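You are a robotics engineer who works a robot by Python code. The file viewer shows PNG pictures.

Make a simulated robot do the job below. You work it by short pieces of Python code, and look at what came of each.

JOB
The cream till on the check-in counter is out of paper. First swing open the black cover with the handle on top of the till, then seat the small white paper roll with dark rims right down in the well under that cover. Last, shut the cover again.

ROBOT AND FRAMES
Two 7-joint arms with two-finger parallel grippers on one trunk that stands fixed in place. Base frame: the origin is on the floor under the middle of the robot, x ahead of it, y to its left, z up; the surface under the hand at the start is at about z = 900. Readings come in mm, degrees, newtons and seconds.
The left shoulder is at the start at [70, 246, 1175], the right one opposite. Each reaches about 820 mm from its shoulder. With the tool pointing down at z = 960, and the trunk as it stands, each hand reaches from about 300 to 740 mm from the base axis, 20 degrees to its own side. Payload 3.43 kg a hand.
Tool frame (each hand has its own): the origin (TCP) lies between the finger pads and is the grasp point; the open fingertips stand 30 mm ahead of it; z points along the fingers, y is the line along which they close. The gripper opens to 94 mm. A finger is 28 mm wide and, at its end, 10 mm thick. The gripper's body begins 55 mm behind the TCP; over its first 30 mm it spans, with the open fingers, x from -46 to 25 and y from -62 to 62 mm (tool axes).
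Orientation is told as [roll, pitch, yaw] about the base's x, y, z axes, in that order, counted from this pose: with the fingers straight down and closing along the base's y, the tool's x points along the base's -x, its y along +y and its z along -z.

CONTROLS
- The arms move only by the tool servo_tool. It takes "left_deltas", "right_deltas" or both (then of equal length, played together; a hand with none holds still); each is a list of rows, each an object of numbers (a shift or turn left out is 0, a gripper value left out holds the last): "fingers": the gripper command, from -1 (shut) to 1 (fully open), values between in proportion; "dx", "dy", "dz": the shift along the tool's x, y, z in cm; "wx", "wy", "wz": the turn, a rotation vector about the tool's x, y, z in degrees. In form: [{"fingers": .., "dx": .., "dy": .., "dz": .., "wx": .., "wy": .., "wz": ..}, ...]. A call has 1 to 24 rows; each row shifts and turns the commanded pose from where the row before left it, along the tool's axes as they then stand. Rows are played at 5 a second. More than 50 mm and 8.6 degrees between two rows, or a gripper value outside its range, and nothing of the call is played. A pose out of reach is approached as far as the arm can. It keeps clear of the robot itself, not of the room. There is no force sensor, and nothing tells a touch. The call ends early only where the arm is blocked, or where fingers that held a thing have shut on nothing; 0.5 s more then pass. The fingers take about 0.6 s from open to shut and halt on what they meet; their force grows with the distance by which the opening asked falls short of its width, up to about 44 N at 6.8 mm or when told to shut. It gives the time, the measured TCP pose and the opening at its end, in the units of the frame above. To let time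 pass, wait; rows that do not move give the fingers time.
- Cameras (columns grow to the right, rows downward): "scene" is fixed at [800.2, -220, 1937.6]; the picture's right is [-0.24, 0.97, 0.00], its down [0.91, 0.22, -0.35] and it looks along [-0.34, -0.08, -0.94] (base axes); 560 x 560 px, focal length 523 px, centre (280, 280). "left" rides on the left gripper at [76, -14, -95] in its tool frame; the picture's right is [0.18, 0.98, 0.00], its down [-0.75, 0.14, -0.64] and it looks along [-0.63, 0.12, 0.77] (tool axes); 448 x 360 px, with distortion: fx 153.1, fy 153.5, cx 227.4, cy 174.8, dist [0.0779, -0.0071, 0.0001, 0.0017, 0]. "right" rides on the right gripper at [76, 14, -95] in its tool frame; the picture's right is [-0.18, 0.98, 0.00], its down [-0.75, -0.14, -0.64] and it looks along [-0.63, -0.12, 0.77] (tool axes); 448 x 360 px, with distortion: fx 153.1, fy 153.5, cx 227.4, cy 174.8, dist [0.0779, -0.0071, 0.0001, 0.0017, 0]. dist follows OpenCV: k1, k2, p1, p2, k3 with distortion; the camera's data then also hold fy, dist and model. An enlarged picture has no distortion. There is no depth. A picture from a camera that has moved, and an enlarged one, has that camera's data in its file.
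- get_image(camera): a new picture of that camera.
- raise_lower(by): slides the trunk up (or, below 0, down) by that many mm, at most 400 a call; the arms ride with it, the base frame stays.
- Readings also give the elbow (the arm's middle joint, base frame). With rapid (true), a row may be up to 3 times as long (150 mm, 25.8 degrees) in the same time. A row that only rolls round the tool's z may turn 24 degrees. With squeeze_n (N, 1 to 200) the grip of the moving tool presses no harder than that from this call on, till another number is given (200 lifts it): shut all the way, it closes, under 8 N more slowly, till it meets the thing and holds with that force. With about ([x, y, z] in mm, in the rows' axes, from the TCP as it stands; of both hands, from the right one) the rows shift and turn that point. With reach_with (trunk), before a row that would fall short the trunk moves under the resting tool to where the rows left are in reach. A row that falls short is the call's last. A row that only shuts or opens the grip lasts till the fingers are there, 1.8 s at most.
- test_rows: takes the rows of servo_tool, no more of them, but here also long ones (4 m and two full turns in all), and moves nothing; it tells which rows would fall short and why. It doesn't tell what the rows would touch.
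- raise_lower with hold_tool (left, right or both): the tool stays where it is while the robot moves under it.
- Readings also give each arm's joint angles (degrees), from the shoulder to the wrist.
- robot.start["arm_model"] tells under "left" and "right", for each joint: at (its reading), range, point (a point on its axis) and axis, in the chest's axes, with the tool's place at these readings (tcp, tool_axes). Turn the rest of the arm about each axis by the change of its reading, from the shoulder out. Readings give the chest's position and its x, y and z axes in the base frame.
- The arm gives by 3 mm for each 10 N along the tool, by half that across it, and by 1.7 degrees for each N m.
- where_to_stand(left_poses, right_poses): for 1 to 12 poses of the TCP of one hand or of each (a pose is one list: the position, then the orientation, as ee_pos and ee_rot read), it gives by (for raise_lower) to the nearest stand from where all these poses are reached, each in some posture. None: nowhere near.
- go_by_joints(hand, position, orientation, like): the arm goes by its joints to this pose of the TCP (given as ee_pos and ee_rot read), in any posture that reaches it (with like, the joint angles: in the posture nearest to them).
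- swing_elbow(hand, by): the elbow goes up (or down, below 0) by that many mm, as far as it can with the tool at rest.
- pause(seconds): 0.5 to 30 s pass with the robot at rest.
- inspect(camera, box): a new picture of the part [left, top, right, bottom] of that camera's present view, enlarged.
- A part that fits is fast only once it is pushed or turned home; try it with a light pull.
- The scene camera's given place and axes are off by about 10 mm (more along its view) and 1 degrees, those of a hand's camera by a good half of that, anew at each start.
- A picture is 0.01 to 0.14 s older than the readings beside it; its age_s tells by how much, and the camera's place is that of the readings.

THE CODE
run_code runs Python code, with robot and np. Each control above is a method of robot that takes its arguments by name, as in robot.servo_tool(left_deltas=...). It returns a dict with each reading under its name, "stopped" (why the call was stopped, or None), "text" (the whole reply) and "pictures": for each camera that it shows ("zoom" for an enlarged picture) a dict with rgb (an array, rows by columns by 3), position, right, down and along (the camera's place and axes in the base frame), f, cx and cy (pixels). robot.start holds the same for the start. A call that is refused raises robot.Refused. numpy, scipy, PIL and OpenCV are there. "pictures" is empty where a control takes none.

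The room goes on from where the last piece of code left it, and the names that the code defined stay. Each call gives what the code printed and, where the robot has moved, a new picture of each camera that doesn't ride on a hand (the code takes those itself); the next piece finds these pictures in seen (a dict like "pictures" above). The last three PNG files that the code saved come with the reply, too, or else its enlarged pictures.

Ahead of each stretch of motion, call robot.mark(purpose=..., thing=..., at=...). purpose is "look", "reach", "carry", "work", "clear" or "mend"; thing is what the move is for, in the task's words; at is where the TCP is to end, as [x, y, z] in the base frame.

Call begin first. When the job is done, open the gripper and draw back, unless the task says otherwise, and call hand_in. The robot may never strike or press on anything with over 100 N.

Request:
begin()

```text
The code runs in /workdir/runs/start0.
time_s: 0.0
left_ee_pos: [493.0, 8.7, 1309.5]
left_ee_rot: [-0.1, -0.1, 0.0]
left_finger_gap: 94.1
left_joint angles: [150.3, -5.3, 42.7, 53.7, 27.2, -124.5, 81.0]
left_elbow: [232.0, 199.6, 1412.7]
right_ee_pos: [392.8, -436.2, 1260.4]
right_ee_rot: [0.1, -0.2, 0.0]
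right_finger_gap: 93.8
right_joint angles: [169.6, -11.0, -43.0, 95.6, 46.7, -101.7, -12.0]
right_elbow: [144.7, -212.1, 1451.4]
trunk travel left (down, up): [-755.0, 85.0]
chest position: [0.3, 0.1, 1174.1]
chest axes: [[1.0, 0.0, -0.0001], [0.0, 1.0, 0.0001], [0.0001, -0.0001, 1.0]]
at 0 s; pictures: scene
```

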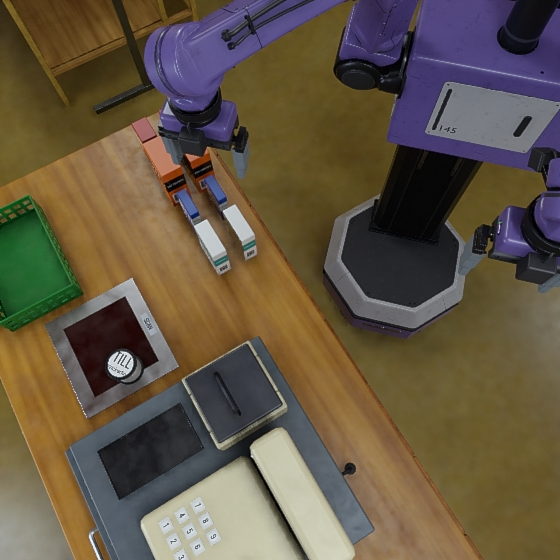

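```python
from PIL import Image
import json
print({k:(v if k not in('pictures',) else list(v.keys())) for k,v in robot.start.items()})
def save(p,name,s=1):
    im=Image.fromarray(np.asarray(p['rgb']).astype(np.uint8))
    if s!=1: im=im.resize((int(im.width*s),int(im.height*s)),Image.LANCZOS)
    im.save(name)
r=robot.inspect(camera='scene',box=[160,320,310,470]); z1=r['pictures']['zoom']; save(z1,'z1.png')
print({k:v for k,v in z1.items() if k!='rgb'},z1['rgb'].shape)
r=robot.inspect(camera='scene',box=[80,320,170,410]); z2=r['pictures']['zoom']; save(z2,'z2.png')
r=robot.get_image(camera='right'); R0=r['pictures']['right']; save(R0,'r.png',2)
print({k:v for k,v in R0.items() if k!='rgb'})
```

```text
{'stopped': None, 'text': 'time_s: 0.0\nleft_ee_pos: [493.0, 8.7, 1309.5]\nleft_ee_rot: [-0.1, -0.1, 0.0]\nleft_finger_gap: 94.1\nleft_joint angles: [150.3, -5.3, 42.7, 53.7, 27.2, -124.5, 81.0]\nleft_elbow: [232.0, 199.6, 1412.7]\nright_ee_pos: [392.8, -436.2, 1260.4]\nright_ee_rot: [0.1, -0.2, 0.0]\nright_finger_gap: 93.8\nright_joint angles: [169.6, -11.0, -43.0, 95.6, 46.7, -101.7, -12.0]\nright_elbow: [144.7, -212.1, 1451.4]\ntrunk travel left (down, up): [-755.0, 85.0]\nchest position: [0.3, 0.1, 1174.1]\nchest axes: [[1.0, 0.0, -0.0001], [0.0, 1.0, 0.0001], [0.0001, -0.0001, 1.0]]', 'time_s': 0.0, 'left_ee_pos': [493.0, 8.7, 1309.5], 'left_ee_rot': [-0.1, -0.1, 0.0], 'left_finger_gap': 94.1, 'left_joint angles': [150.3, -5.3, 42.7, 53.7, 27.2, -124.5, 81.0], 'left_elbow': [232.0, 199.6, 1412.7], 'right_ee_pos': [392.8, -436.2, 1260.4], 'right_ee_rot': [0.1, -0.2, 0.0], 'right_finger_gap': 93.8, 'right_joint angles': [169.6, -11.0, -43.0, 95.6, 46.7, -101.7, -12.0], 'right_elbow': [144.7, -212.1, 1451.4], 'trunk travel left (down, up)': [-755.0, 85.0], 'chest position':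 [0.3, 0.1, 1174.1], 'chest axes': [[1.0, 0.0, -0.0001], [0.0, 1.0, 0.0001], [0.0001, -0.0001, 1.0]], 'pictures': ['scene', 'right', 'left'], 'arm_model': {'left': {'at': [150.35, -5.3, 42.72, 53.68, 27.17, -124.5, 80.96], 'range': [[-66.0, 170.0], [-23.0, 147.0], [-147.0, 147.0], [2.0, 144.0], [-164.0, 164.0], [-164.0, 164.0], [-172.0, 172.0]], 'point': [[69.9, 177.2, 0.1], [69.9, 246.4, 0.0], [112.6, 238.4, 75.2], [230.5, 199.7, 238.2], [315.2, 145.2, 285.1], [492.9, 9.0, 325.1], [493.0, 9.0, 270.1]], 'axis': [[0.0, -1.0, 0.0001], [-0.8691, 0.0001, 0.4946], [-0.4925, 0.0922, -0.8654], [0.6232, 0.7315, -0.2767], [-0.7812, 0.599, -0.176], [-0.8562, -0.1351, 0.4987], [-0.0018, 0.0002, 1.0]], 'slides': [False, False, False, False, False, False, False], 'tcp': [493.2, 9.0, 135.1], 'tool_axes': [[-1.0, 0.001, -0.0017], [0.001, 1.0, -0.0002], [0.0018, -0.0002, -1.0]]}, 'right': {'at': [169.6, -11.01, -43.02, 95.56, 46.74, -101.66, -12.01], 'range': [[-66.0, 170.0], [-23.0, 147.0], [-147.0, 147.0], [2.0, 144.0], [-164.0, 164.0], [-164.0, 164.0], [-172.0, 172.0]], 'point': [[69.9, -176.9, 0.1], [69.9, -246.1, 0.1], [85.2, -229.5, 84.0], [143.2, -210.7, 279.5], [227.8, -280.3, 297.6], [392.0, -436.1, 275.5], [392.1, -436.2, 220.5]], 'axis': [[0.0, -1.0, 0.0001], [0.9836, 0.0, -0.1804], [0.1771, 0.1911, 0.9655], [0.6459, 0.7176, -0.2605], [0.7219, -0.6851, -0.0972], [-0.1788, -0.8475, -0.4998], [0.0013, -0.0007, -1.0]], 'slides': [False, False, False, False, False, False, False], 'tcp': [392.2, -436.3, 85.5], 'tool_axes': [[-1.0, -0.001, -0.0013], [-0.001, 1.0, -0.0007], [0.0013, -0.0007, -1.0]]}}}
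{'position': array([ 800.2, -220. , 1937.6]), 'right': array([-0.2372,  0.9715,  0.    ]), 'down': array([ 0.9106,  0.2223, -0.3484]), 'along': array([-0.3385, -0.0826, -0.9373]), 'f': 1951.8, 'cx': 448.0, 'cy': -149.3, 'age_s': 0.119} (560, 560, 3)
{'position': array([ 315. , -422.5, 1353.1]), 'right': array([ 1.838e-01,  9.830e-01, -3.000e-04]), 'down': array([ 0.7531, -0.1407,  0.6426]), 'along': array([ 0.6317, -0.1184, -0.7661]), 'f': 153.1, 'cx': 227.4, 'cy': 174.8, 'fy': 153.5, 'dist': array([ 0.0779, -0.0071,  0.0001,  0.0017,  0.    ]), 'model': 'radial', 'age_s': 0.111}
at 0 s; pictures: z1.png, z2.png, r.png
```

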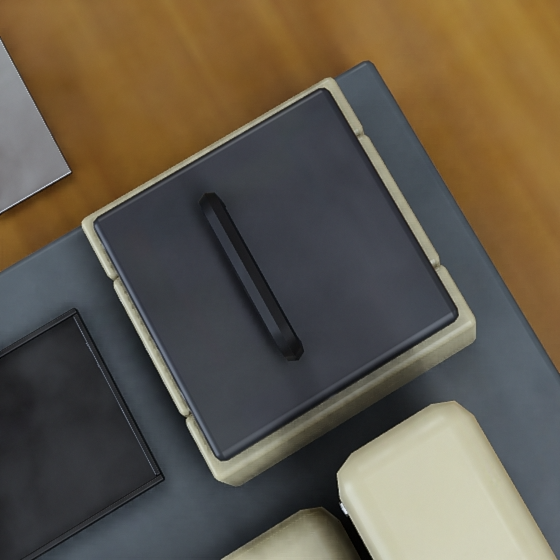

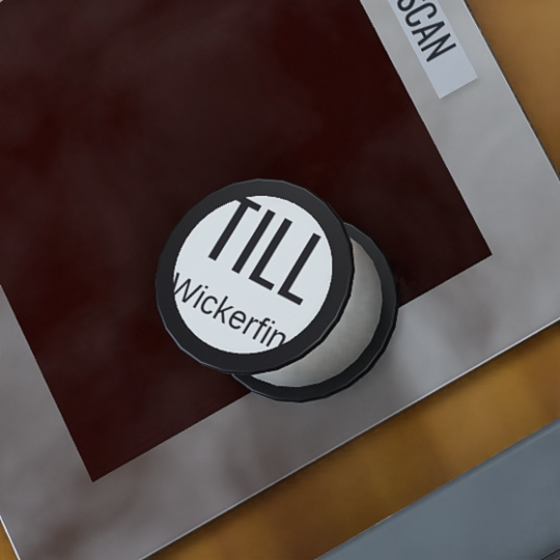

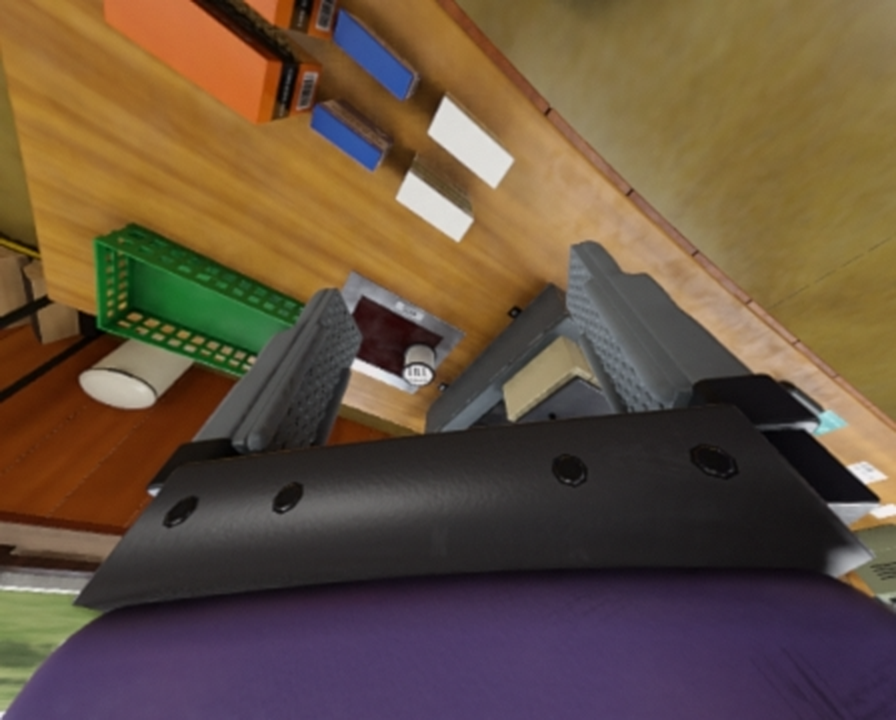

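```python
r=robot.get_image(camera='left'); L0=r['pictures']['left']; save(L0,'l.png',2)
print({k:v for k,v in L0.items() if k!='rgb'})
r=robot.get_image(camera='scene'); S0=r['pictures']['scene']; save(S0,'s.png',2)
r=robot.inspect(camera='right',box=[170,110,320,240]); z3=r['pictures']['zoom']; save(z3,'z3.png',2)
print({k:v for k,v in z3.items() if k!='rgb'},z3['rgb'].shape)
```

```text
{'position': array([ 417.8,   -5. , 1405.2]), 'right': array([-1.840e-01,  9.829e-01, -7.000e-04]), 'down': array([0.7522, 0.1413, 0.6436]), 'along': array([ 0.6327,  0.1179, -0.7653]), 'f': 153.1, 'cx': 227.4, 'cy': 174.8, 'fy': 153.5, 'dist': array([ 0.0779, -0.0071,  0.0001,  0.0017,  0.    ]), 'model': 'radial', 'age_s': 0.111}
{'position': array([ 315. , -422.5, 1353.1]), 'right': array([ 1.838e-01,  9.830e-01, -3.000e-04]), 'down': array([ 0.7531, -0.1407,  0.6426]), 'along': array([ 0.6317, -0.1184, -0.7661]), 'f': 429.3, 'cx': 177.5, 'cy': 178.7, 'age_s': 0.111} (358, 448, 3)
at 0 s; pictures: l.png, s.png, z3.png
```

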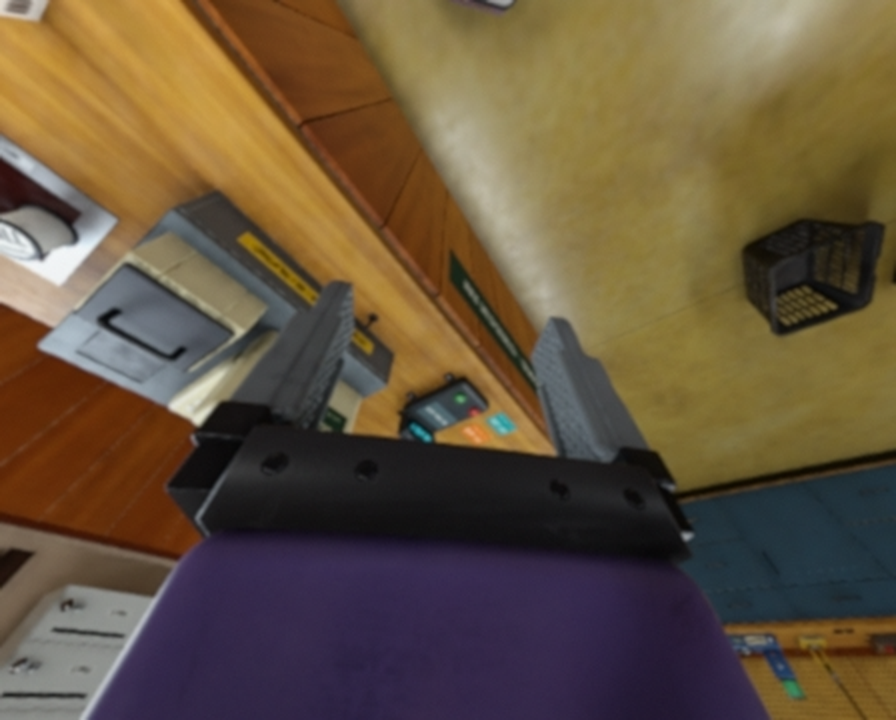

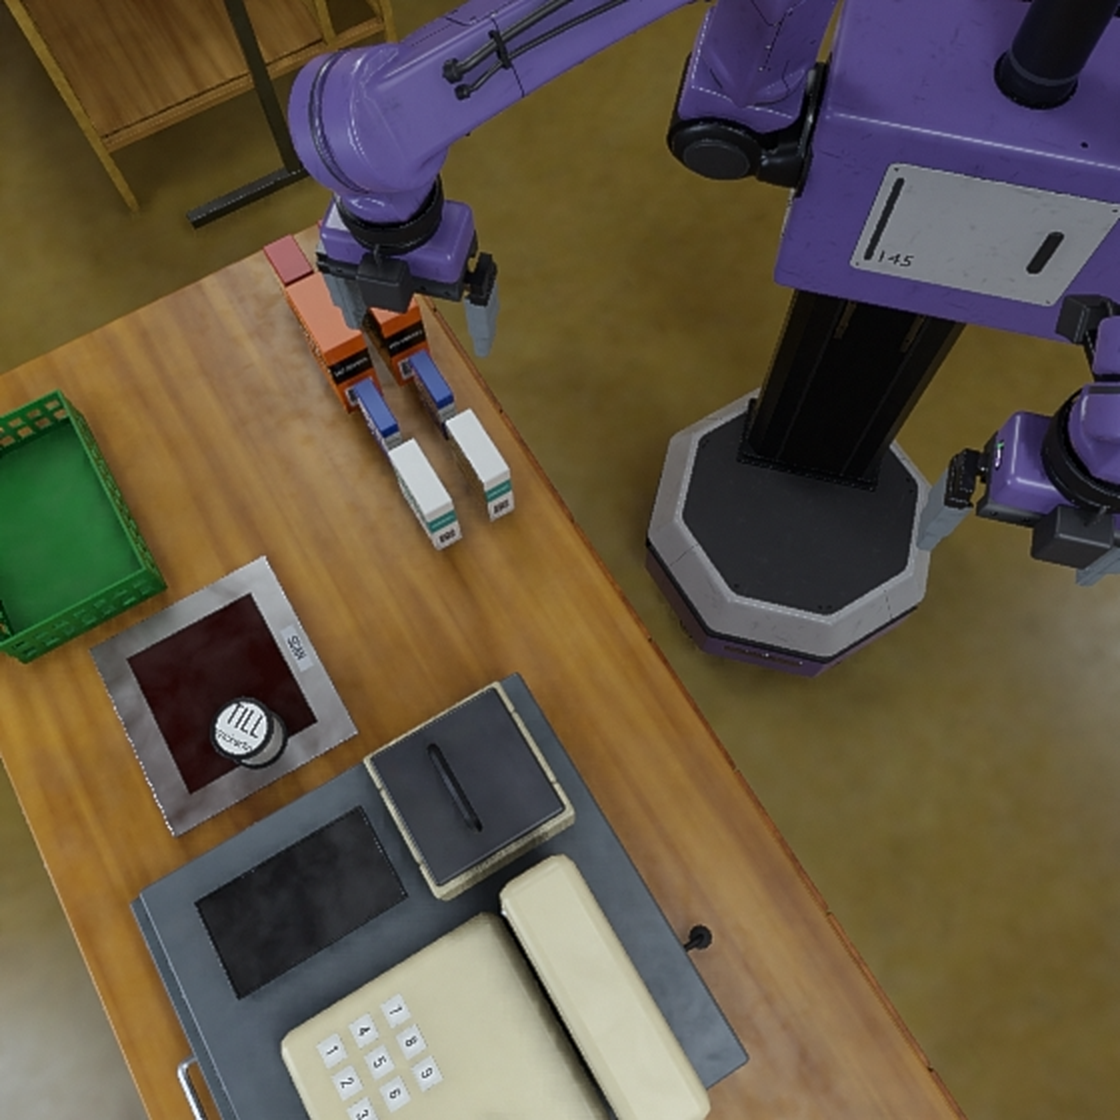

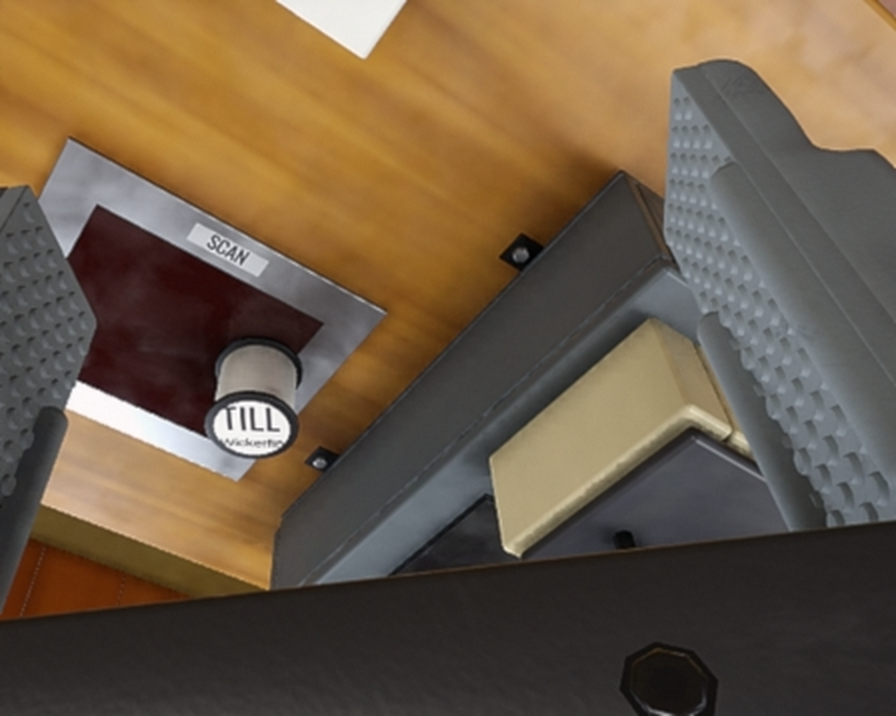

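```python
r=robot.inspect(camera='left',box=[25,105,145,205]); z4=r['pictures']['zoom']; save(z4,'z4.png',2)
print({k:v for k,v in z4.items() if k!='rgb'},z4['rgb'].shape)
r=robot.inspect(camera='left',box=[0,70,80,150]); z5=r['pictures']['zoom']; save(z5,'z5.png',2)
print({k:v for k,v in z5.items() if k!='rgb'},z5['rgb'].shape)
save(z1,'z1.png',2)
```

```text
{'position': array([ 417.8,   -5. , 1405.2]), 'right': array([-1.840e-01,  9.829e-01, -7.000e-04]), 'down': array([0.7522, 0.1413, 0.6436]), 'along': array([ 0.6327,  0.1179, -0.7653]), 'f': 566.6, 'cx': 714.4, 'cy': 249.3, 'age_s': 0.111} (358, 448, 3)
{'position': array([ 417.8,   -5. , 1405.2]), 'right': array([-1.840e-01,  9.829e-01, -7.000e-04]), 'down': array([0.7522, 0.1413, 0.6436]), 'along': array([ 0.6327,  0.1179, -0.7653]), 'f': 735.7, 'cx': 1026.0, 'cy': 465.3, 'age_s': 0.111} (358, 448, 3)
at 0 s; pictures: z4.png, z5.png, z1.png
```

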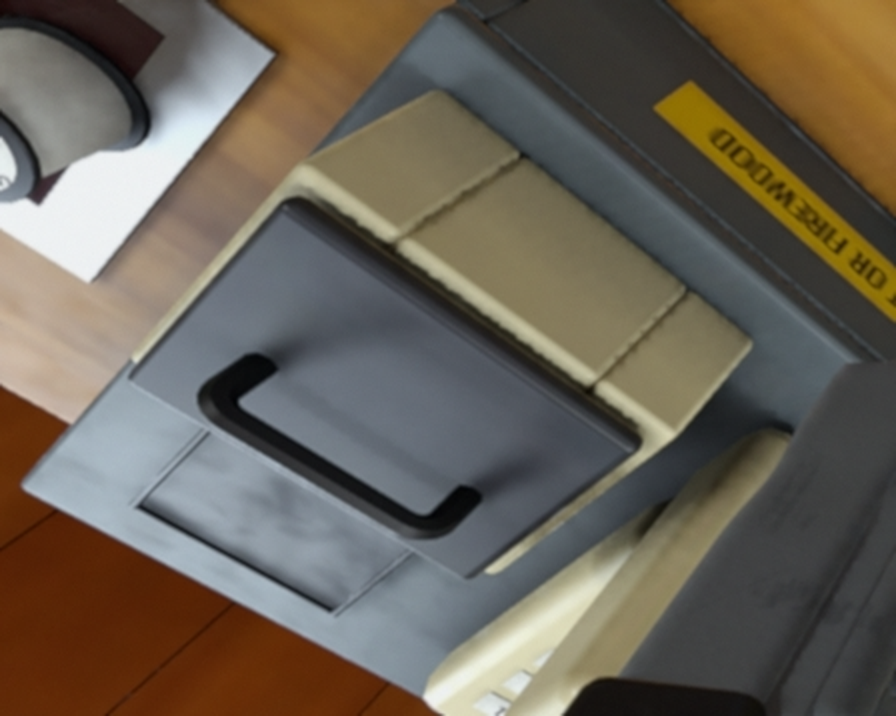

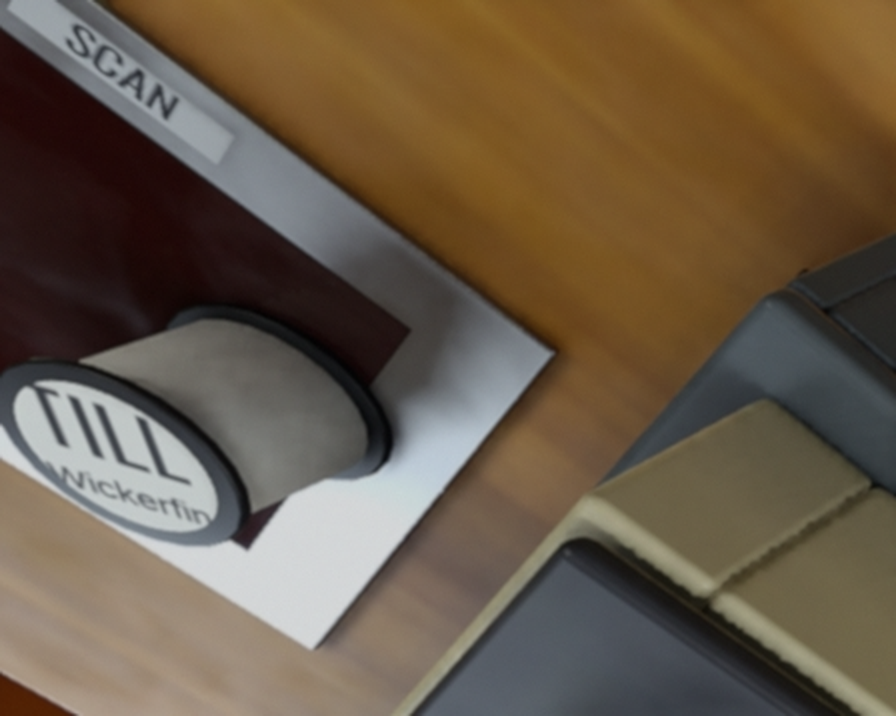

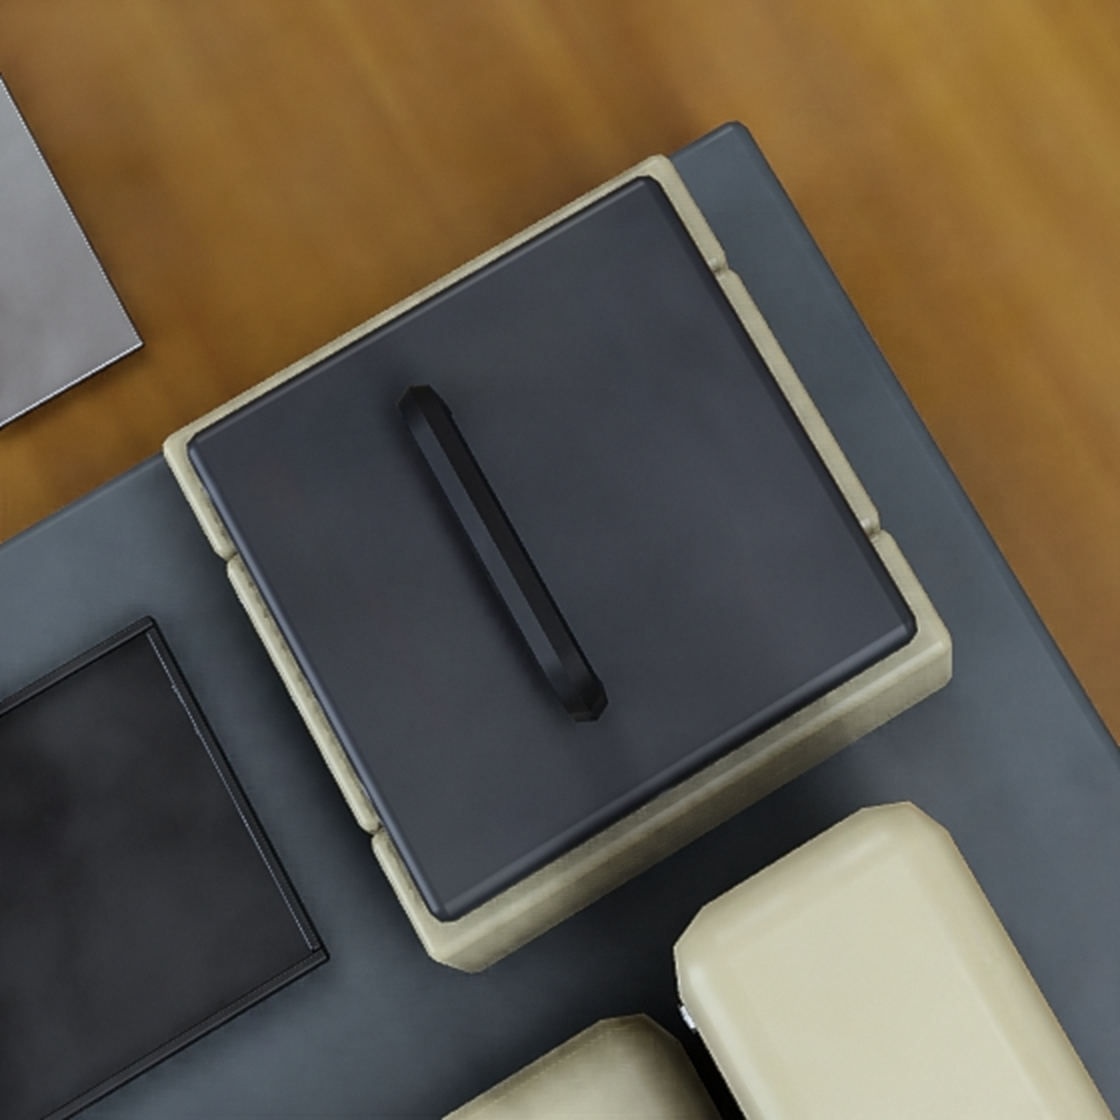

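```python
from scipy.spatial.transform import Rotation as Rot
from scipy.optimize import least_squares
import cv2
def ray(p,u,v):
    if 'dist' in p and p.get('dist') is not None:
        K=np.array([[p['f'],0,p['cx']],[0,p['fy'],p['cy']],[0,0,1]])
        x,y=cv2.undistortPointsIter(np.array([[[u,v]]],float),K,np.array(p['dist']),None,None,(3,100,1e-9))[0,0]
    else:
        x=(u-p['cx'])/p['f']; y=(v-p['cy'])/p['f']
    d=x*np.array(p['right'])+y*np.array(p['down'])+np.array(p['along'])
    return np.array(p['position'],float),d/np.linalg.norm(d)
def tri(rays):
    A=np.zeros((3,3));b=np.zeros(3)
    for o,d in rays:
        M=np.eye(3)-np.outer(d,d);A+=M;b+=M@o
    X=np.linalg.solve(A,b)
    return X,[np.linalg.norm(np.cross(X-o,d)) for o,d in rays]
def onz(p,u,v,z):
    o,d=ray(p,u,v);return o+d*(z-o[2])/d[2]
obs={
'A':[('s',z1,648/2,182/2),('l',z4,290/2,205/2),('r',z3,697/2,437/2)],
'B':[('s',z1,910/2,632/2),('l',z4,637/2,447/2)],
'C':[('s',z1,445/2,915/2),('l',z4,468/2,576/2)],
'D':[('s',z1,192/2,445/2),('l',z4,132/2,377/2)],
'sc1':[('s',z1,142/2,344/2),('l',z5,555/2,352/2),('r',z3,386/2,313/2)],
'sc2':[('s',S0,175/2,835/2),('l',z5,314/2,650/2),('r',z3,238/2,481/2)],
'sc3':[('s',S0,265/2,556/2),('r',z3,69/2,138/2)],
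'g1':[('s',z2,492,255),('l',z5,411/2,331/2),('r',z3,323/2,323/2)],
'g2':[('s',z2,93,482),('l',z5,248/2,551/2)],
'g3':[('s',S0,251/2,593/2),('r',z3,98/2,205/2)],
'rolltop':[('s',z2,254,275),('l',z5,118/2,452/2),('r',z3,252/2,428/2)],
'n1':[('s',z1,724/2,270/2),('l',z4,394/2,246/2),('r',z3,730/2,435/2)],
'n2':[('s',z1,876/2,534/2),('l',z4,592/2,390/2)],
}
for k,o in obs.items():
    X,e=tri([ray(*a[1:]) for a in o]); print(k,X.round(1),np.round(e,1))
def ba(obs,cams=('s','l','r')):
    keys=list(obs)
    X0=np.array([tri([ray(*a[1:]) for a in obs[k]])[0] for k in keys])
    sig={'s':(10,1),'l':(4,.5),'r':(4,.5)}
    def f(x):
        res=[]
        c={n:x[6*i:6*i+6] for i,n in enumerate(cams)}
        X=x[6*len(cams):].reshape(-1,3)
        for k,P in zip(keys,X):
            for n,p,u,v in obs[k]:
                o,d=ray(corr(p,c[n]),u,v)
                res+=list(np.cross(P-o,d)/0.8)
        for n in cams:
            res+=list(c[n][:3]/sig[n][0])+list(c[n][3:]/sig[n][1])
        return np.array(res)
    s=least_squares(f,np.r_[np.zeros(6*len(cams)),X0.ravel()])
    c={n:s.x[6*i:6*i+6] for i,n in enumerate(cams)}
    return c,dict(zip(keys,s.x[6*len(cams):].reshape(-1,3))),s
def corr(p,c):
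    q=dict(p);M=np.array([p['right'],p['down'],p['along']]).T
    q['position']=np.array(p['position'])+M@c[:3]
    M2=M@Rot.from_rotvec(np.radians(c[3:])).as_matrix()
    q['right'],q['down'],q['along']=M2.T
    return q
cc,P,s=ba(obs)
print({k:v.round(2) for k,v in cc.items()},s.cost)
for k in P: print(k,P[k].round(1))
```

```text
A [ 621.8 -319.7 1081.9] [ 6.4 11.   6.5]
B [ 702.  -237.  1091.8] [5.6 5.6]
C [ 780.8 -317.2 1091.6] [5.6 5.6]
D [ 701.9 -396.6 1091.2] [6.8 6.8]
sc1 [ 658.7 -461.8  908.5] [ 6.2 13.8  8.9]
sc2 [ 795.1 -599.7  911.4] [ 6.6 14.   8.5]
sc3 [ 496.5 -616.8  905.9] [2.5 2.5]
g1 [ 658.6 -503.4  909.9] [ 6.2 14.3  9.3]
g2 [ 755.6 -589.4  926.9] [7. 7.]
g3 [ 539.3 -616.6  906.9] [2.2 2.2]
rolltop [ 689.  -555.2  965.4] [ 5.9 12.1  7.4]
n1 [ 635.2 -300.2 1073. ] [ 6.  12.1  8.1]
n2 [ 683.2 -249.3 1087. ] [5.6 5.6]
{'s': array([ 4.41,  8.5 , -1.61,  0.1 , -0.49,  0.17]), 'l': array([ 0.25, -3.93, -4.36,  0.59, -0.2 ,  0.17]), 'r': array([ 0.66,  3.12,  3.37, -0.6 ,  0.08,  0.65])} 10.736277709189123
A [ 623.7 -322.8 1082.1]
B [ 705.2 -243.5 1078.7]
C [ 784.7 -325.  1079.5]
D [ 703.5 -405.7 1079.9]
sc1 [ 660.2 -465.   908.9]
sc2 [ 796.9 -604.3  910.8]
sc3 [ 504.7 -617.8  907.3]
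g1 [ 660.1 -506.7  910. ]
g2 [ 757.2 -605.1  910. ]
g3 [ 547.5 -617.7  908.7]
rolltop [ 690.3 -558.8  965.4]
n1 [ 637.4 -303.3 1073.1]
n2 [ 685.8 -256.  1073.8]
at 0 s; pictures: none, as the robot has not moved
```

```python
r=robot.inspect(camera='left',box=[40,135,110,191]); z6=r['pictures']['zoom']; 
def saveg(p,name,s=2,g=0.6):
    a=(255*(np.asarray(p['rgb'])/255.)**g).astype(np.uint8)
    Image.fromarray(a).resize((int(a.shape[1]*s),int(a.shape[0]*s)),Image.LANCZOS).save(name)
saveg(z6,'z6.png',2)
r=robot.inspect(camera='scene',box=[185,350,278,443]); z7=r['pictures']['zoom']; saveg(z7,'z7.png',2)
r=robot.inspect(camera='right',box=[240,160,310,216]); z8=r['pictures']['zoom']; saveg(z8,'z8.png',2)
```

```text
at 0 s; pictures: z6.png, z7.png, z8.png
```

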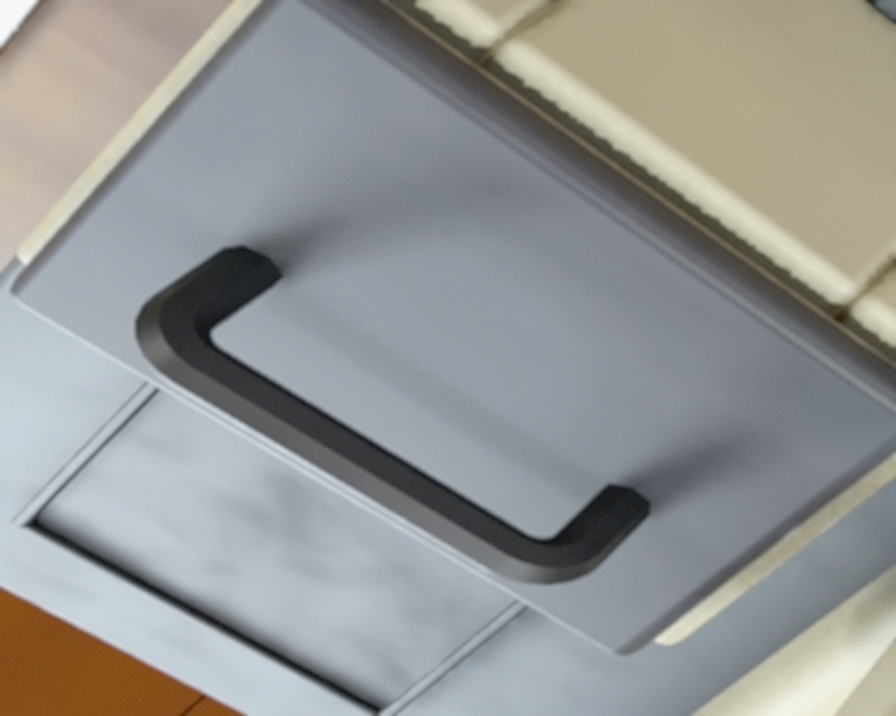

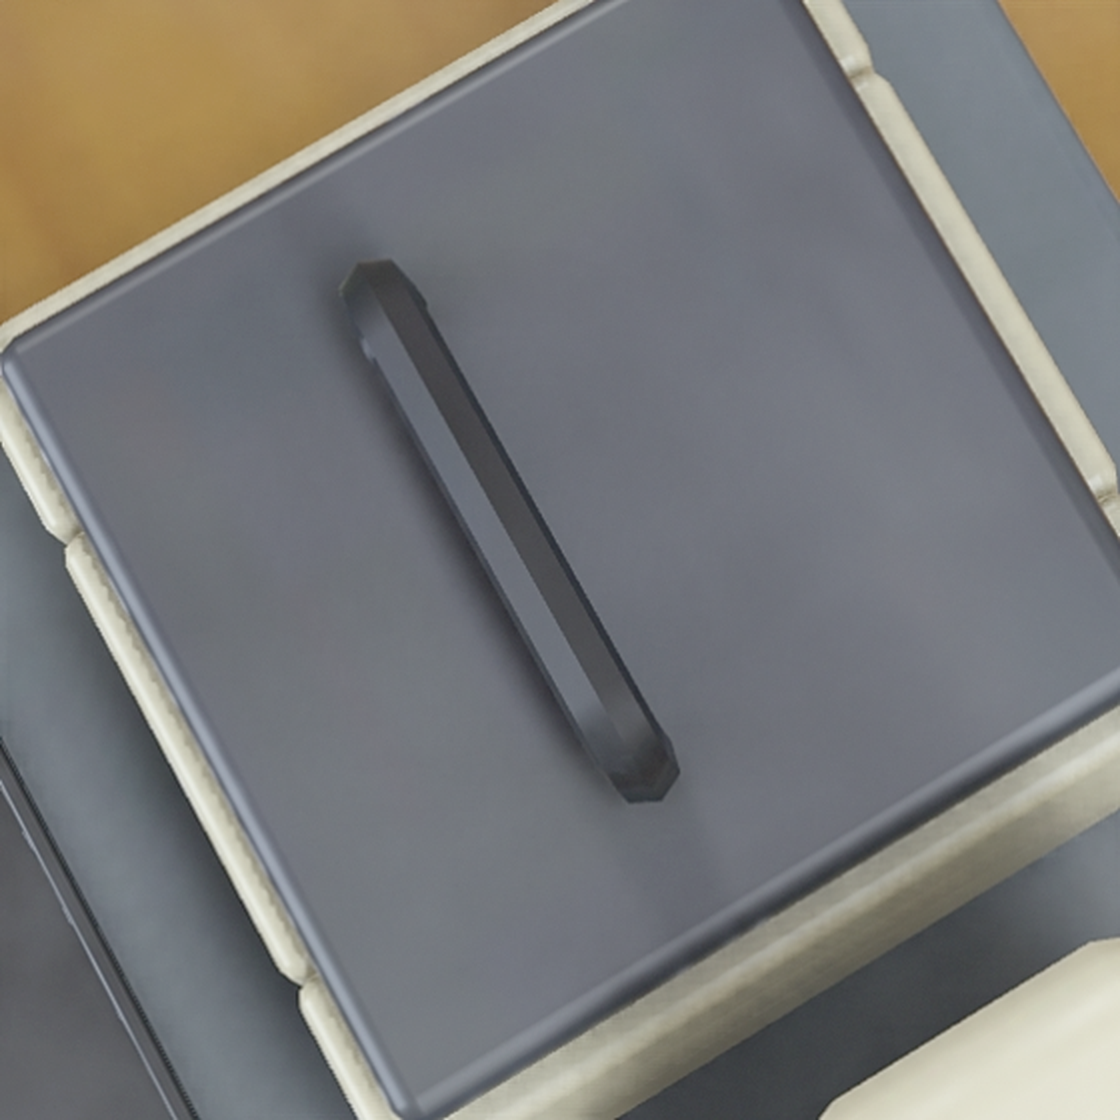

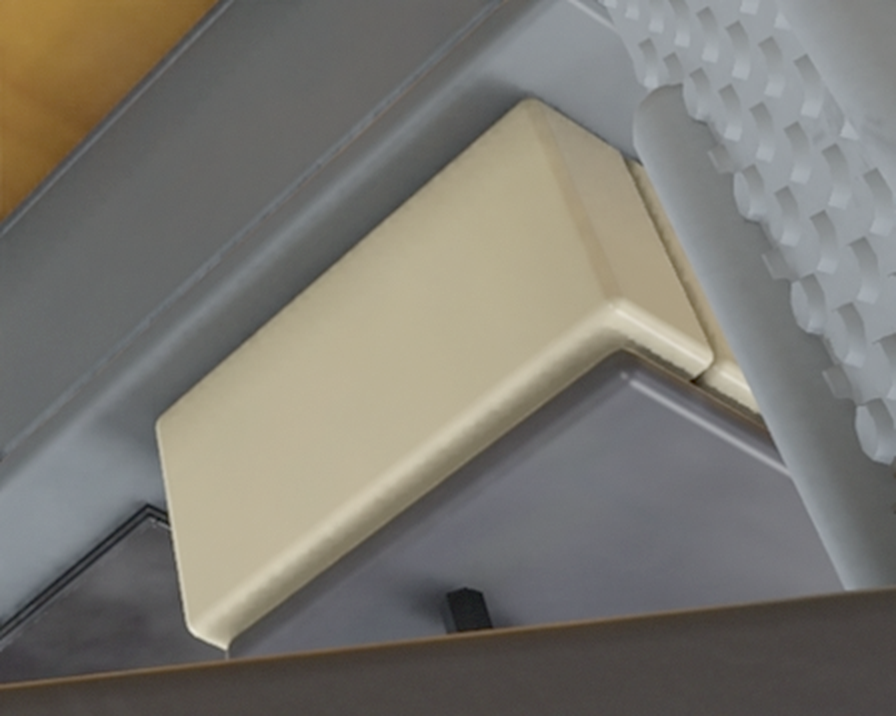

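```python
def C(p,n): return corr(p,cc[n])
ang=np.radians(44.4)
U=np.array([np.cos(ang),np.sin(ang),0]);V=np.array([np.sin(ang),-np.cos(ang),0]);Z=np.array([0,0,1.])
O=(P['A']+P['B'])/2;O[2]=0
def loc(X): return np.array([(X-O)@U,(X-O)@V,X[2]])
def wor(u,v,z): return O+u*U+v*V+z*Z
for k in P: print(k,loc(P[k]).round(1))
print('feet',loc(onz(C(z6,'l'),245/2,268/2,1080)),loc(onz(C(z6,'l'),622/2,505/2,1080)),loc(onz(C(z7,'s'),642/2,765/2,1080)),loc(onz(C(z8,'r'),466/2,602/2,1080)))
def plane(p,a,b):
    o,d1=ray(p,*a);_,d2=ray(p,*b);n=np.cross(d1,d2);n/=np.linalg.norm(n);return n,n@o
n1,d1=plane(C(z7,'s'),(411/2,347/2),(606/2,700/2))
for uv in [(180,335),(250,392),(370,462),(480,530),(555,570)]:
    o,d=ray(C(z6,'l'),uv[0]/2,uv[1]/2);X=o+d*(d1-n1@o)/(n1@d);print(X.round(1),loc(X).round(1))
# housing base, display
X,e=tri([ray(C(z4,'l'),440/2,90/2),ray(C(z8,'r'),530/2,98/2)]);print('housing base',loc(X),e)
X,e=tri([ray(C(z4,'l'),750/2,345/2),ray(C(z1,'s'),950/2,678/2)]);print('housing base',loc(X),e)
for z in (1020,1060,1100,1140,1180):
    print(z,[loc(onz(C(S0,'s'),u/2,v/2,z)).round(0) for u,v in [(500,885),(563,853),(708,1110)]])
print(O)
```

```text
A [-5.6800e+01 -2.0000e-01  1.0821e+03]
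B [5.6800e+01 2.0000e-01 1.0787e+03]
C [  56.6  114.1 1079.5]
D [ -57.8  114.9 1079.9]
sc1 [-130.3  127.   908.9]
sc2 [-130.1  322.1  910.8]
sc3 [-348.3  127.3  907.3]
g1 [-159.6  156.6  910. ]
g2 [-159.  295.  910.]
g3 [-317.6  157.2  908.7]
rolltop [-174.4  215.   965.4]
n1 [ -33.4   -4.5 1073.1]
n2 [  34.2   -4.4 1073.8]
feet [ -35.76170572   73.52209336 1080.        ] [  34.50848109   72.74500192 1080.        ] [  33.29287275   67.18142512 1080.        ] [ -27.33465102   71.62480174 1080.        ]
[ 688.2 -353.4 1103.3] [ -32.2   66.8 1103.3]
[ 697.6 -344.2 1105.8] [ -19.1   66.8 1105.8]
[ 711.8 -330.2 1105.3] [1.0000e+00 6.6700e+01 1.1053e+03]
[ 726.  -316.2 1105.5] [  20.9   66.7 1105.5]
[ 735.6 -306.8 1104.5] [  34.3   66.7 1104.5]
housing base [ -63.48456175   -6.76325427 1007.59494361] [np.float64(0.2734986057185584), np.float64(0.2734986057188105)]
housing base [  62.28739413   -6.44381792 1008.60756   ] [np.float64(0.5088178904265137), np.float64(0.5088178904263929)]
1020 [array([  76.,   75., 1020.]), array([  81.,   16., 1020.]), array([ 306.,   18., 1020.])]
1060 [array([  80.,   73., 1060.]), array([  84.,   17., 1060.]), array([ 299.,   19., 1060.])]
1100 [array([  83.,   72., 1100.]), array([  87.,   19., 1100.]), array([ 292.,   20., 1100.])]
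1140 [array([  86.,   71., 1140.]), array([  90.,   20., 1140.]), array([ 285.,   22., 1140.])]
1180 [array([  89.,   70., 1180.]), array([  93.,   22., 1180.]), array([ 279.,   23., 1180.])]
[ 664.45832947 -283.155295      0.        ]
at 0 s; pictures: none, as the robot has not moved
```

```python
r=robot.inspect(camera='left',box=[70,130,200,234]); z9=r['pictures']['zoom']; saveg(z9,'z9.png',2,0.9)
r=robot.inspect(camera='scene',box=[200,390,370,560]); z10=r['pictures']['zoom']; saveg(z10,'z10.png',2,1)
```

```text
at 0 s; pictures: z9.png, z10.png
```

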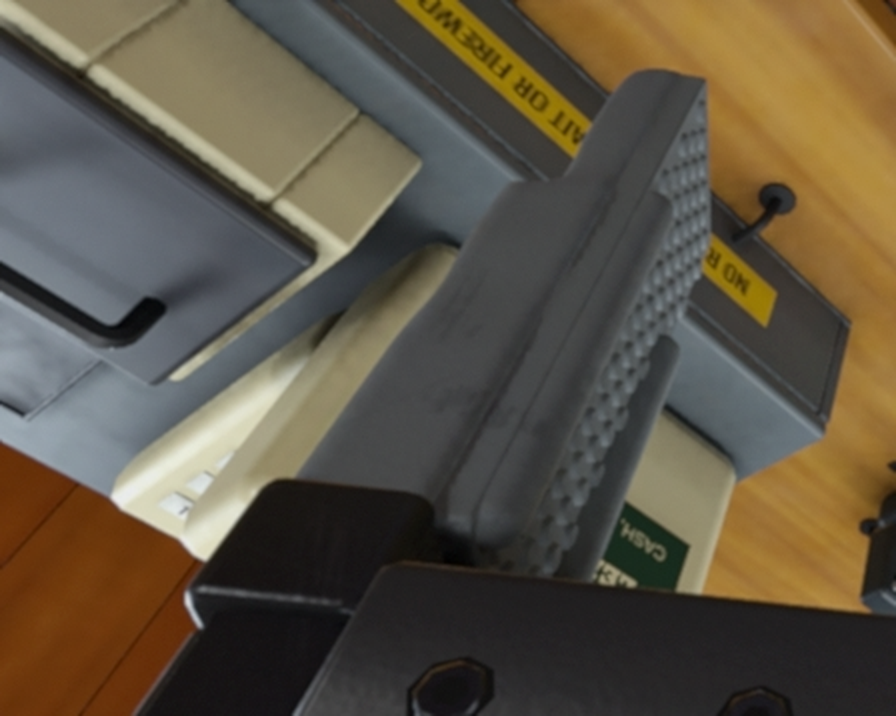

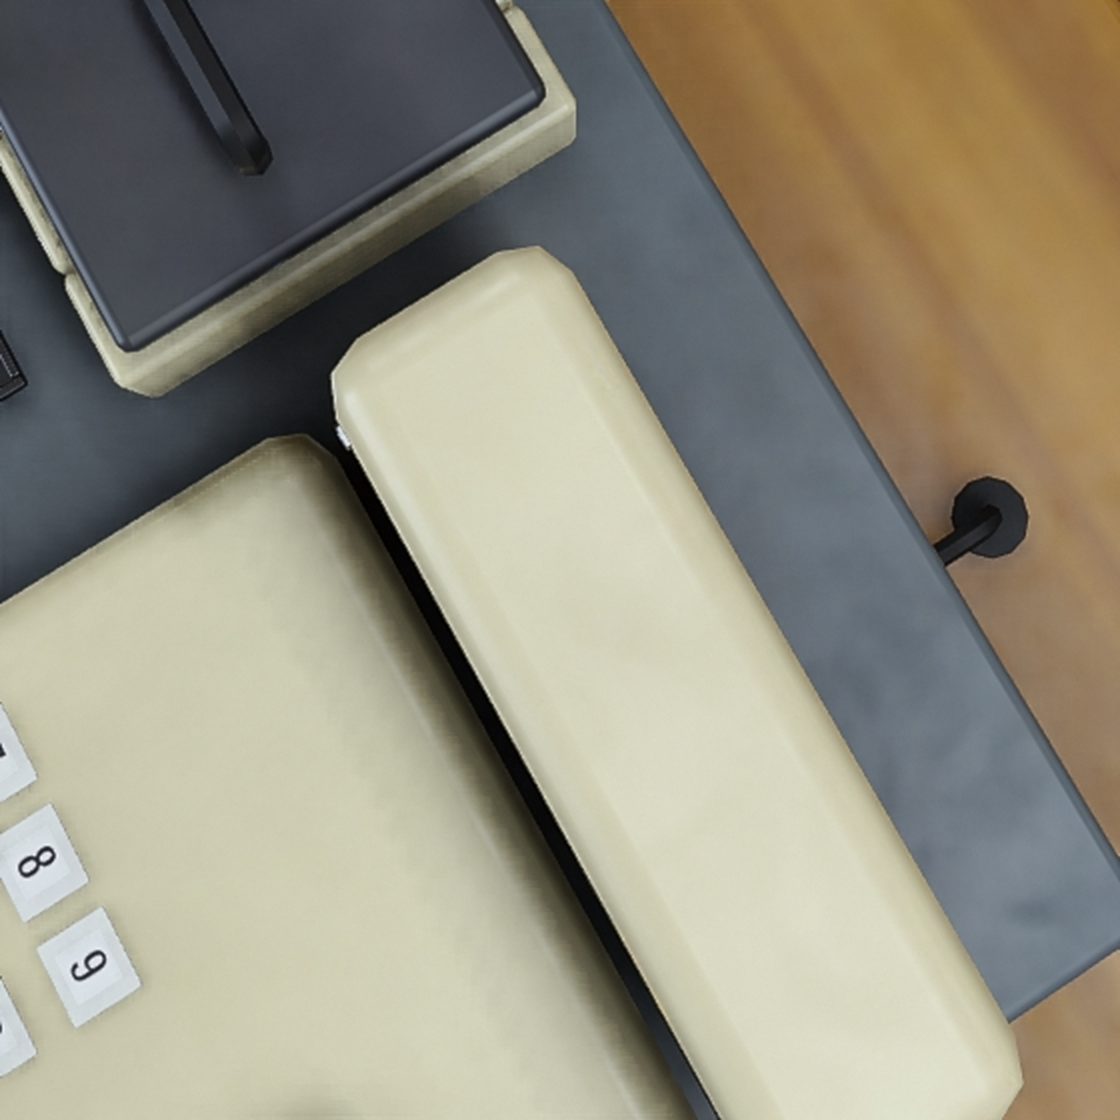

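```python
np.set_printoptions(suppress=True,precision=2)
from scipy.spatial.transform import Slerp
R0m=np.diag([-1.,1,-1])
def rpy2R(r): return Rot.from_euler('xyz',r,degrees=True).as_matrix()@R0m
def R2rpy(R): return Rot.from_matrix(R@R0m.T).as_euler('xyz',degrees=True)
def rv(ax,deg): return Rot.from_rotvec(np.radians(deg)*np.array(ax)/np.linalg.norm(ax)).as_matrix()
state={'r':robot.start}
def cur():
    r=state['r'];return np.array(r['right_ee_pos'],float),rpy2R(r['right_ee_rot'])
def g(mm): return float(np.clip(mm/47-1,-1,1))
def rows_from(poses,start=None):
    p,R=start if start is not None else cur();rows=[]
    for q in poses:
        p2,R2=q[0],q[1]
        d=R.T@(p2-p)/10;w=np.degrees(Rot.from_matrix(R.T@R2).as_rotvec())
        row=dict(dx=d[0],dy=d[1],dz=d[2],wx=w[0],wy=w[1],wz=w[2]);row={k:float(v) for k,v in row.items()}
        if len(q)>2 and q[2] is not None: row['fingers']=float(q[2])
        rows.append(row);p,R=p2,R2
    return rows
def ease(n,a=0.25):
    t=np.linspace(0,1,2001);v=np.minimum(1,np.minimum(t,1-t)/a+0.12);s=np.cumsum(v);s=(s-s[0])/(s[-1]-s[0])
    return np.interp(np.arange(1,n+1)/n,t,s)
def bez(pts,s):
    pts=[np.array(p,float) for p in pts]
    while len(pts)>1: pts=[a*(1-s)+b*s for a,b in zip(pts[:-1],pts[1:])]
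    return pts[0]
def slerp(Ra,Rb,s): return Ra@Rot.from_rotvec(s*Rot.from_matrix(Ra.T@Rb).as_rotvec()).as_matrix()
def path(pts,Ra,Rb,n,f0=None,f1=None):
    ss=np.linspace(0,1,300);Q=np.array([bez(pts,s) for s in ss]);L=np.r_[0,np.cumsum(np.linalg.norm(np.diff(Q,axis=0),axis=1))]
    out=[]
    for s in ease(n):
        t=np.interp(s*L[-1],L,ss) if L[-1]>1e-6 else s
        out.append((bez(pts,t),slerp(Ra,Rb,s),f1))
    return out
def play(poses,start=None,**kw):
    r=robot.servo_tool(right_deltas=rows_from(poses,start),**kw);state['r']=r
    print(r['stopped'],'|',{k:r[k] for k in r if k.startswith('right') or k in('time_s','chest position')})
    p,R=cur();print('err',p-poses[-1][0],np.degrees(Rot.from_matrix(poses[-1][1].T@R).as_rotvec()),'loc',loc(p))
    return r
def test(poses,start=None):
    r=robot.test_rows(right_deltas=rows_from(poses,start));print(r['text']);return r
def Rtilt(az,t):
    return rv(Z,az)@rv([0,1,0],-t)@R0m
Rh=Rtilt(44.4,30);print(Rh,R2rpy(Rh))
bar=wor(0,68,1105);hinge=wor(0,-1,1076)
pg=bar-17*Rh[:,2];ppre=pg-55*Rh[:,2]
def arc(a,p=None,R=None):
    M=rv(U,a);return hinge+M@((pg if p is None else p)-hinge),M@(Rh if R is None else R)
print(loc(arc(90)[0]),loc(arc(-90)[0]))
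```

```text
[[-0.62 -0.7   0.36]
 [-0.61  0.71  0.35]
 [-0.5   0.   -0.87]] [ -0.  -30.   44.4]
[  -8.5    42.72 1007.  ] [  -8.5   -44.72 1145.  ]
at 0 s; pictures: none, as the robot has not moved
```

```python
def arc(a,p=None,R=None):
    M=rv(-U,a);return hinge+M@((pg if p is None else p)-hinge),M@(Rh if R is None else R)
test([(ppre,Rh),(pg,Rh)]+[arc(a) for a in range(8,129,8)])
am=robot.start['arm_model']['right']
def fk(q,chest=np.array([0.3,0.1,1174.1]),full=False):
    R=np.eye(3);t=np.zeros(3);pts=[]
    for i in range(7):
        a=np.array(am['axis'][i]);p=np.array(am['point'][i]);M=rv(a,q[i]-am['at'][i])
        pts.append(R@p+t+chest)
        t=t+R@(p-M@p);R=R@M
    T=np.array(am['tool_axes']).T
    if full: return pts
    return R@np.array(am['tcp'])+t+chest,R@T
for t in (25,30,35,40):
    Rr=Rtilt(-27,t)
    print(t,robot.where_to_stand(right_poses=[[690,-559,955]+list(R2rpy(Rr))])['text'])
print(ppre,pg)
```

```text
right hand would fall short: row 18 (row 18: the arm would meet the robot's body; short by 4.0 mm and 3.0 degrees; another posture of the arm reaches the last pose; with reach_with the robot looks for a place from which the rows are in reach)
25 by: None
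30 by: None
35 by: 0.0
40 by: 0.0
[ 686.31 -356.93 1167.35] [ 705.96 -337.69 1119.72]
at 0 s; pictures: scene
```

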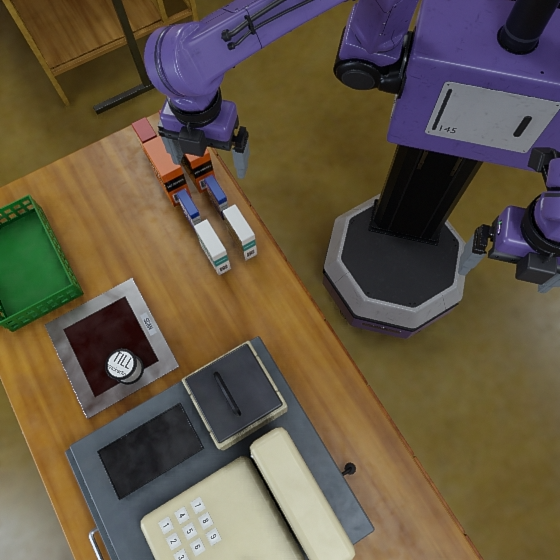

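```python
robot.mark(purpose='reach',thing='handle of the black cover',at=[float(x) for x in pg])
p,R=cur()
poses=path([p,ppre-70*Rh[:,2],ppre],R,Rh,12,f1=g(40))
r=play(poses)
R1=robot.get_image(camera='right')['pictures']['right'];saveg(R1,'r.png',2,0.9)
z11=robot.inspect(camera='right',box=[150,70,310,198])['pictures']['zoom'];saveg(z11,'z11.png',2,0.8)
pose1=cur()
```

```text
None | {'time_s': 3.1, 'right_ee_pos': [684.0, -358.2, 1164.7], 'right_ee_rot': [0.2, -29.9, 44.3], 'right_finger_gap': 40.0, 'right_joint angles': [131.5, 11.4, -16.7, 47.3, 58.3, -85.4, -45.9], 'right_elbow': [299.1, -310.5, 1340.8], "right joints allow a turn about the tool's z of": [220.0, -130.0], 'chest position': [0.3, 0.2, 1173.6]}
err [-2.31 -1.27 -2.65] [-0.15  0.1   0.09] loc [ -38.54   67.29 1164.7 ]
at 3 s; pictures: scene, r.png, z11.png
```

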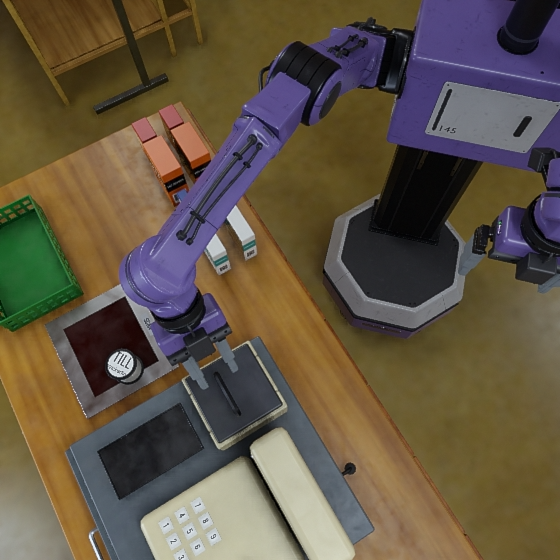

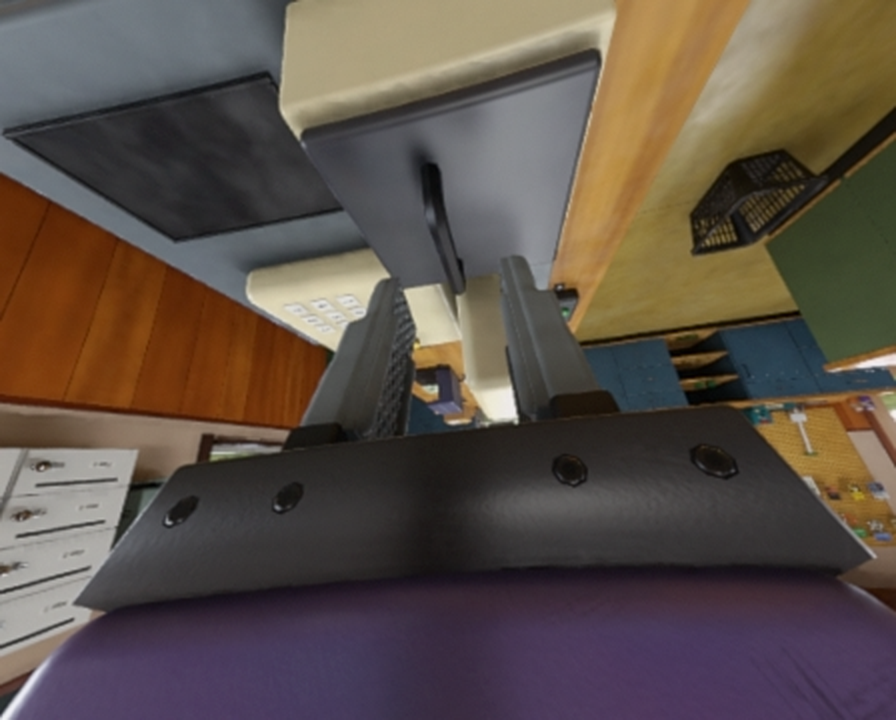

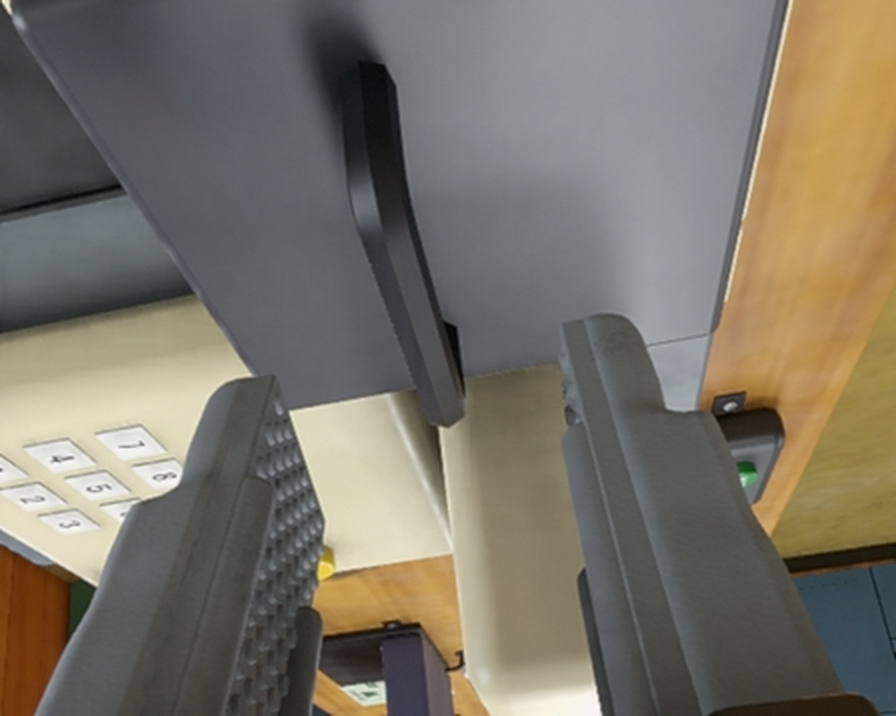

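```python
z12=robot.inspect(camera='right',box=[250,0,330,64])['pictures']['zoom'];saveg(z12,'z12.png',2,0.7)
z13=robot.inspect(camera='right',box=[130,40,230,120])['pictures']['zoom'];saveg(z13,'z13.png',2,0.7)
z14=robot.inspect(camera='scene',box=[160,320,310,470])['pictures']['zoom'];saveg(z14,'z14.png',2,0.8)
def intool(p,pose,u,v,y=None,z=None):
    o,d=ray(p,u,v);o=pose[1].T@(o-pose[0]);d=pose[1].T@d
    return o+d*((y-o[1])/d[1] if y is not None else (z-o[2])/d[2])
pose0=(np.array(robot.start['right_ee_pos']),rpy2R(robot.start['right_ee_rot']))
for pp,po,uv in [(z11,pose1,(562,322)),(z11,pose1,(275,375)),(z3,pose0,(672,70)),(z3,pose0,(30,185))]:
    print(intool(pp,po,uv[0]/2,uv[1]/2,z=30),intool(C(pp,'r'),po,uv[0]/2,uv[1]/2,z=30))
```

```text
[18.02 23.3  30.  ] [11.78 23.46 30.  ]
[ 17.55 -21.86  30.  ] [ 11.8  -21.67  30.  ]
[21.96 50.11 30.  ] [15.48 50.33 30.  ]
[ 21.5  -49.81  30.  ] [ 16.09 -49.5   30.  ]
at 3 s; pictures: z12.png, z13.png, z14.png
```

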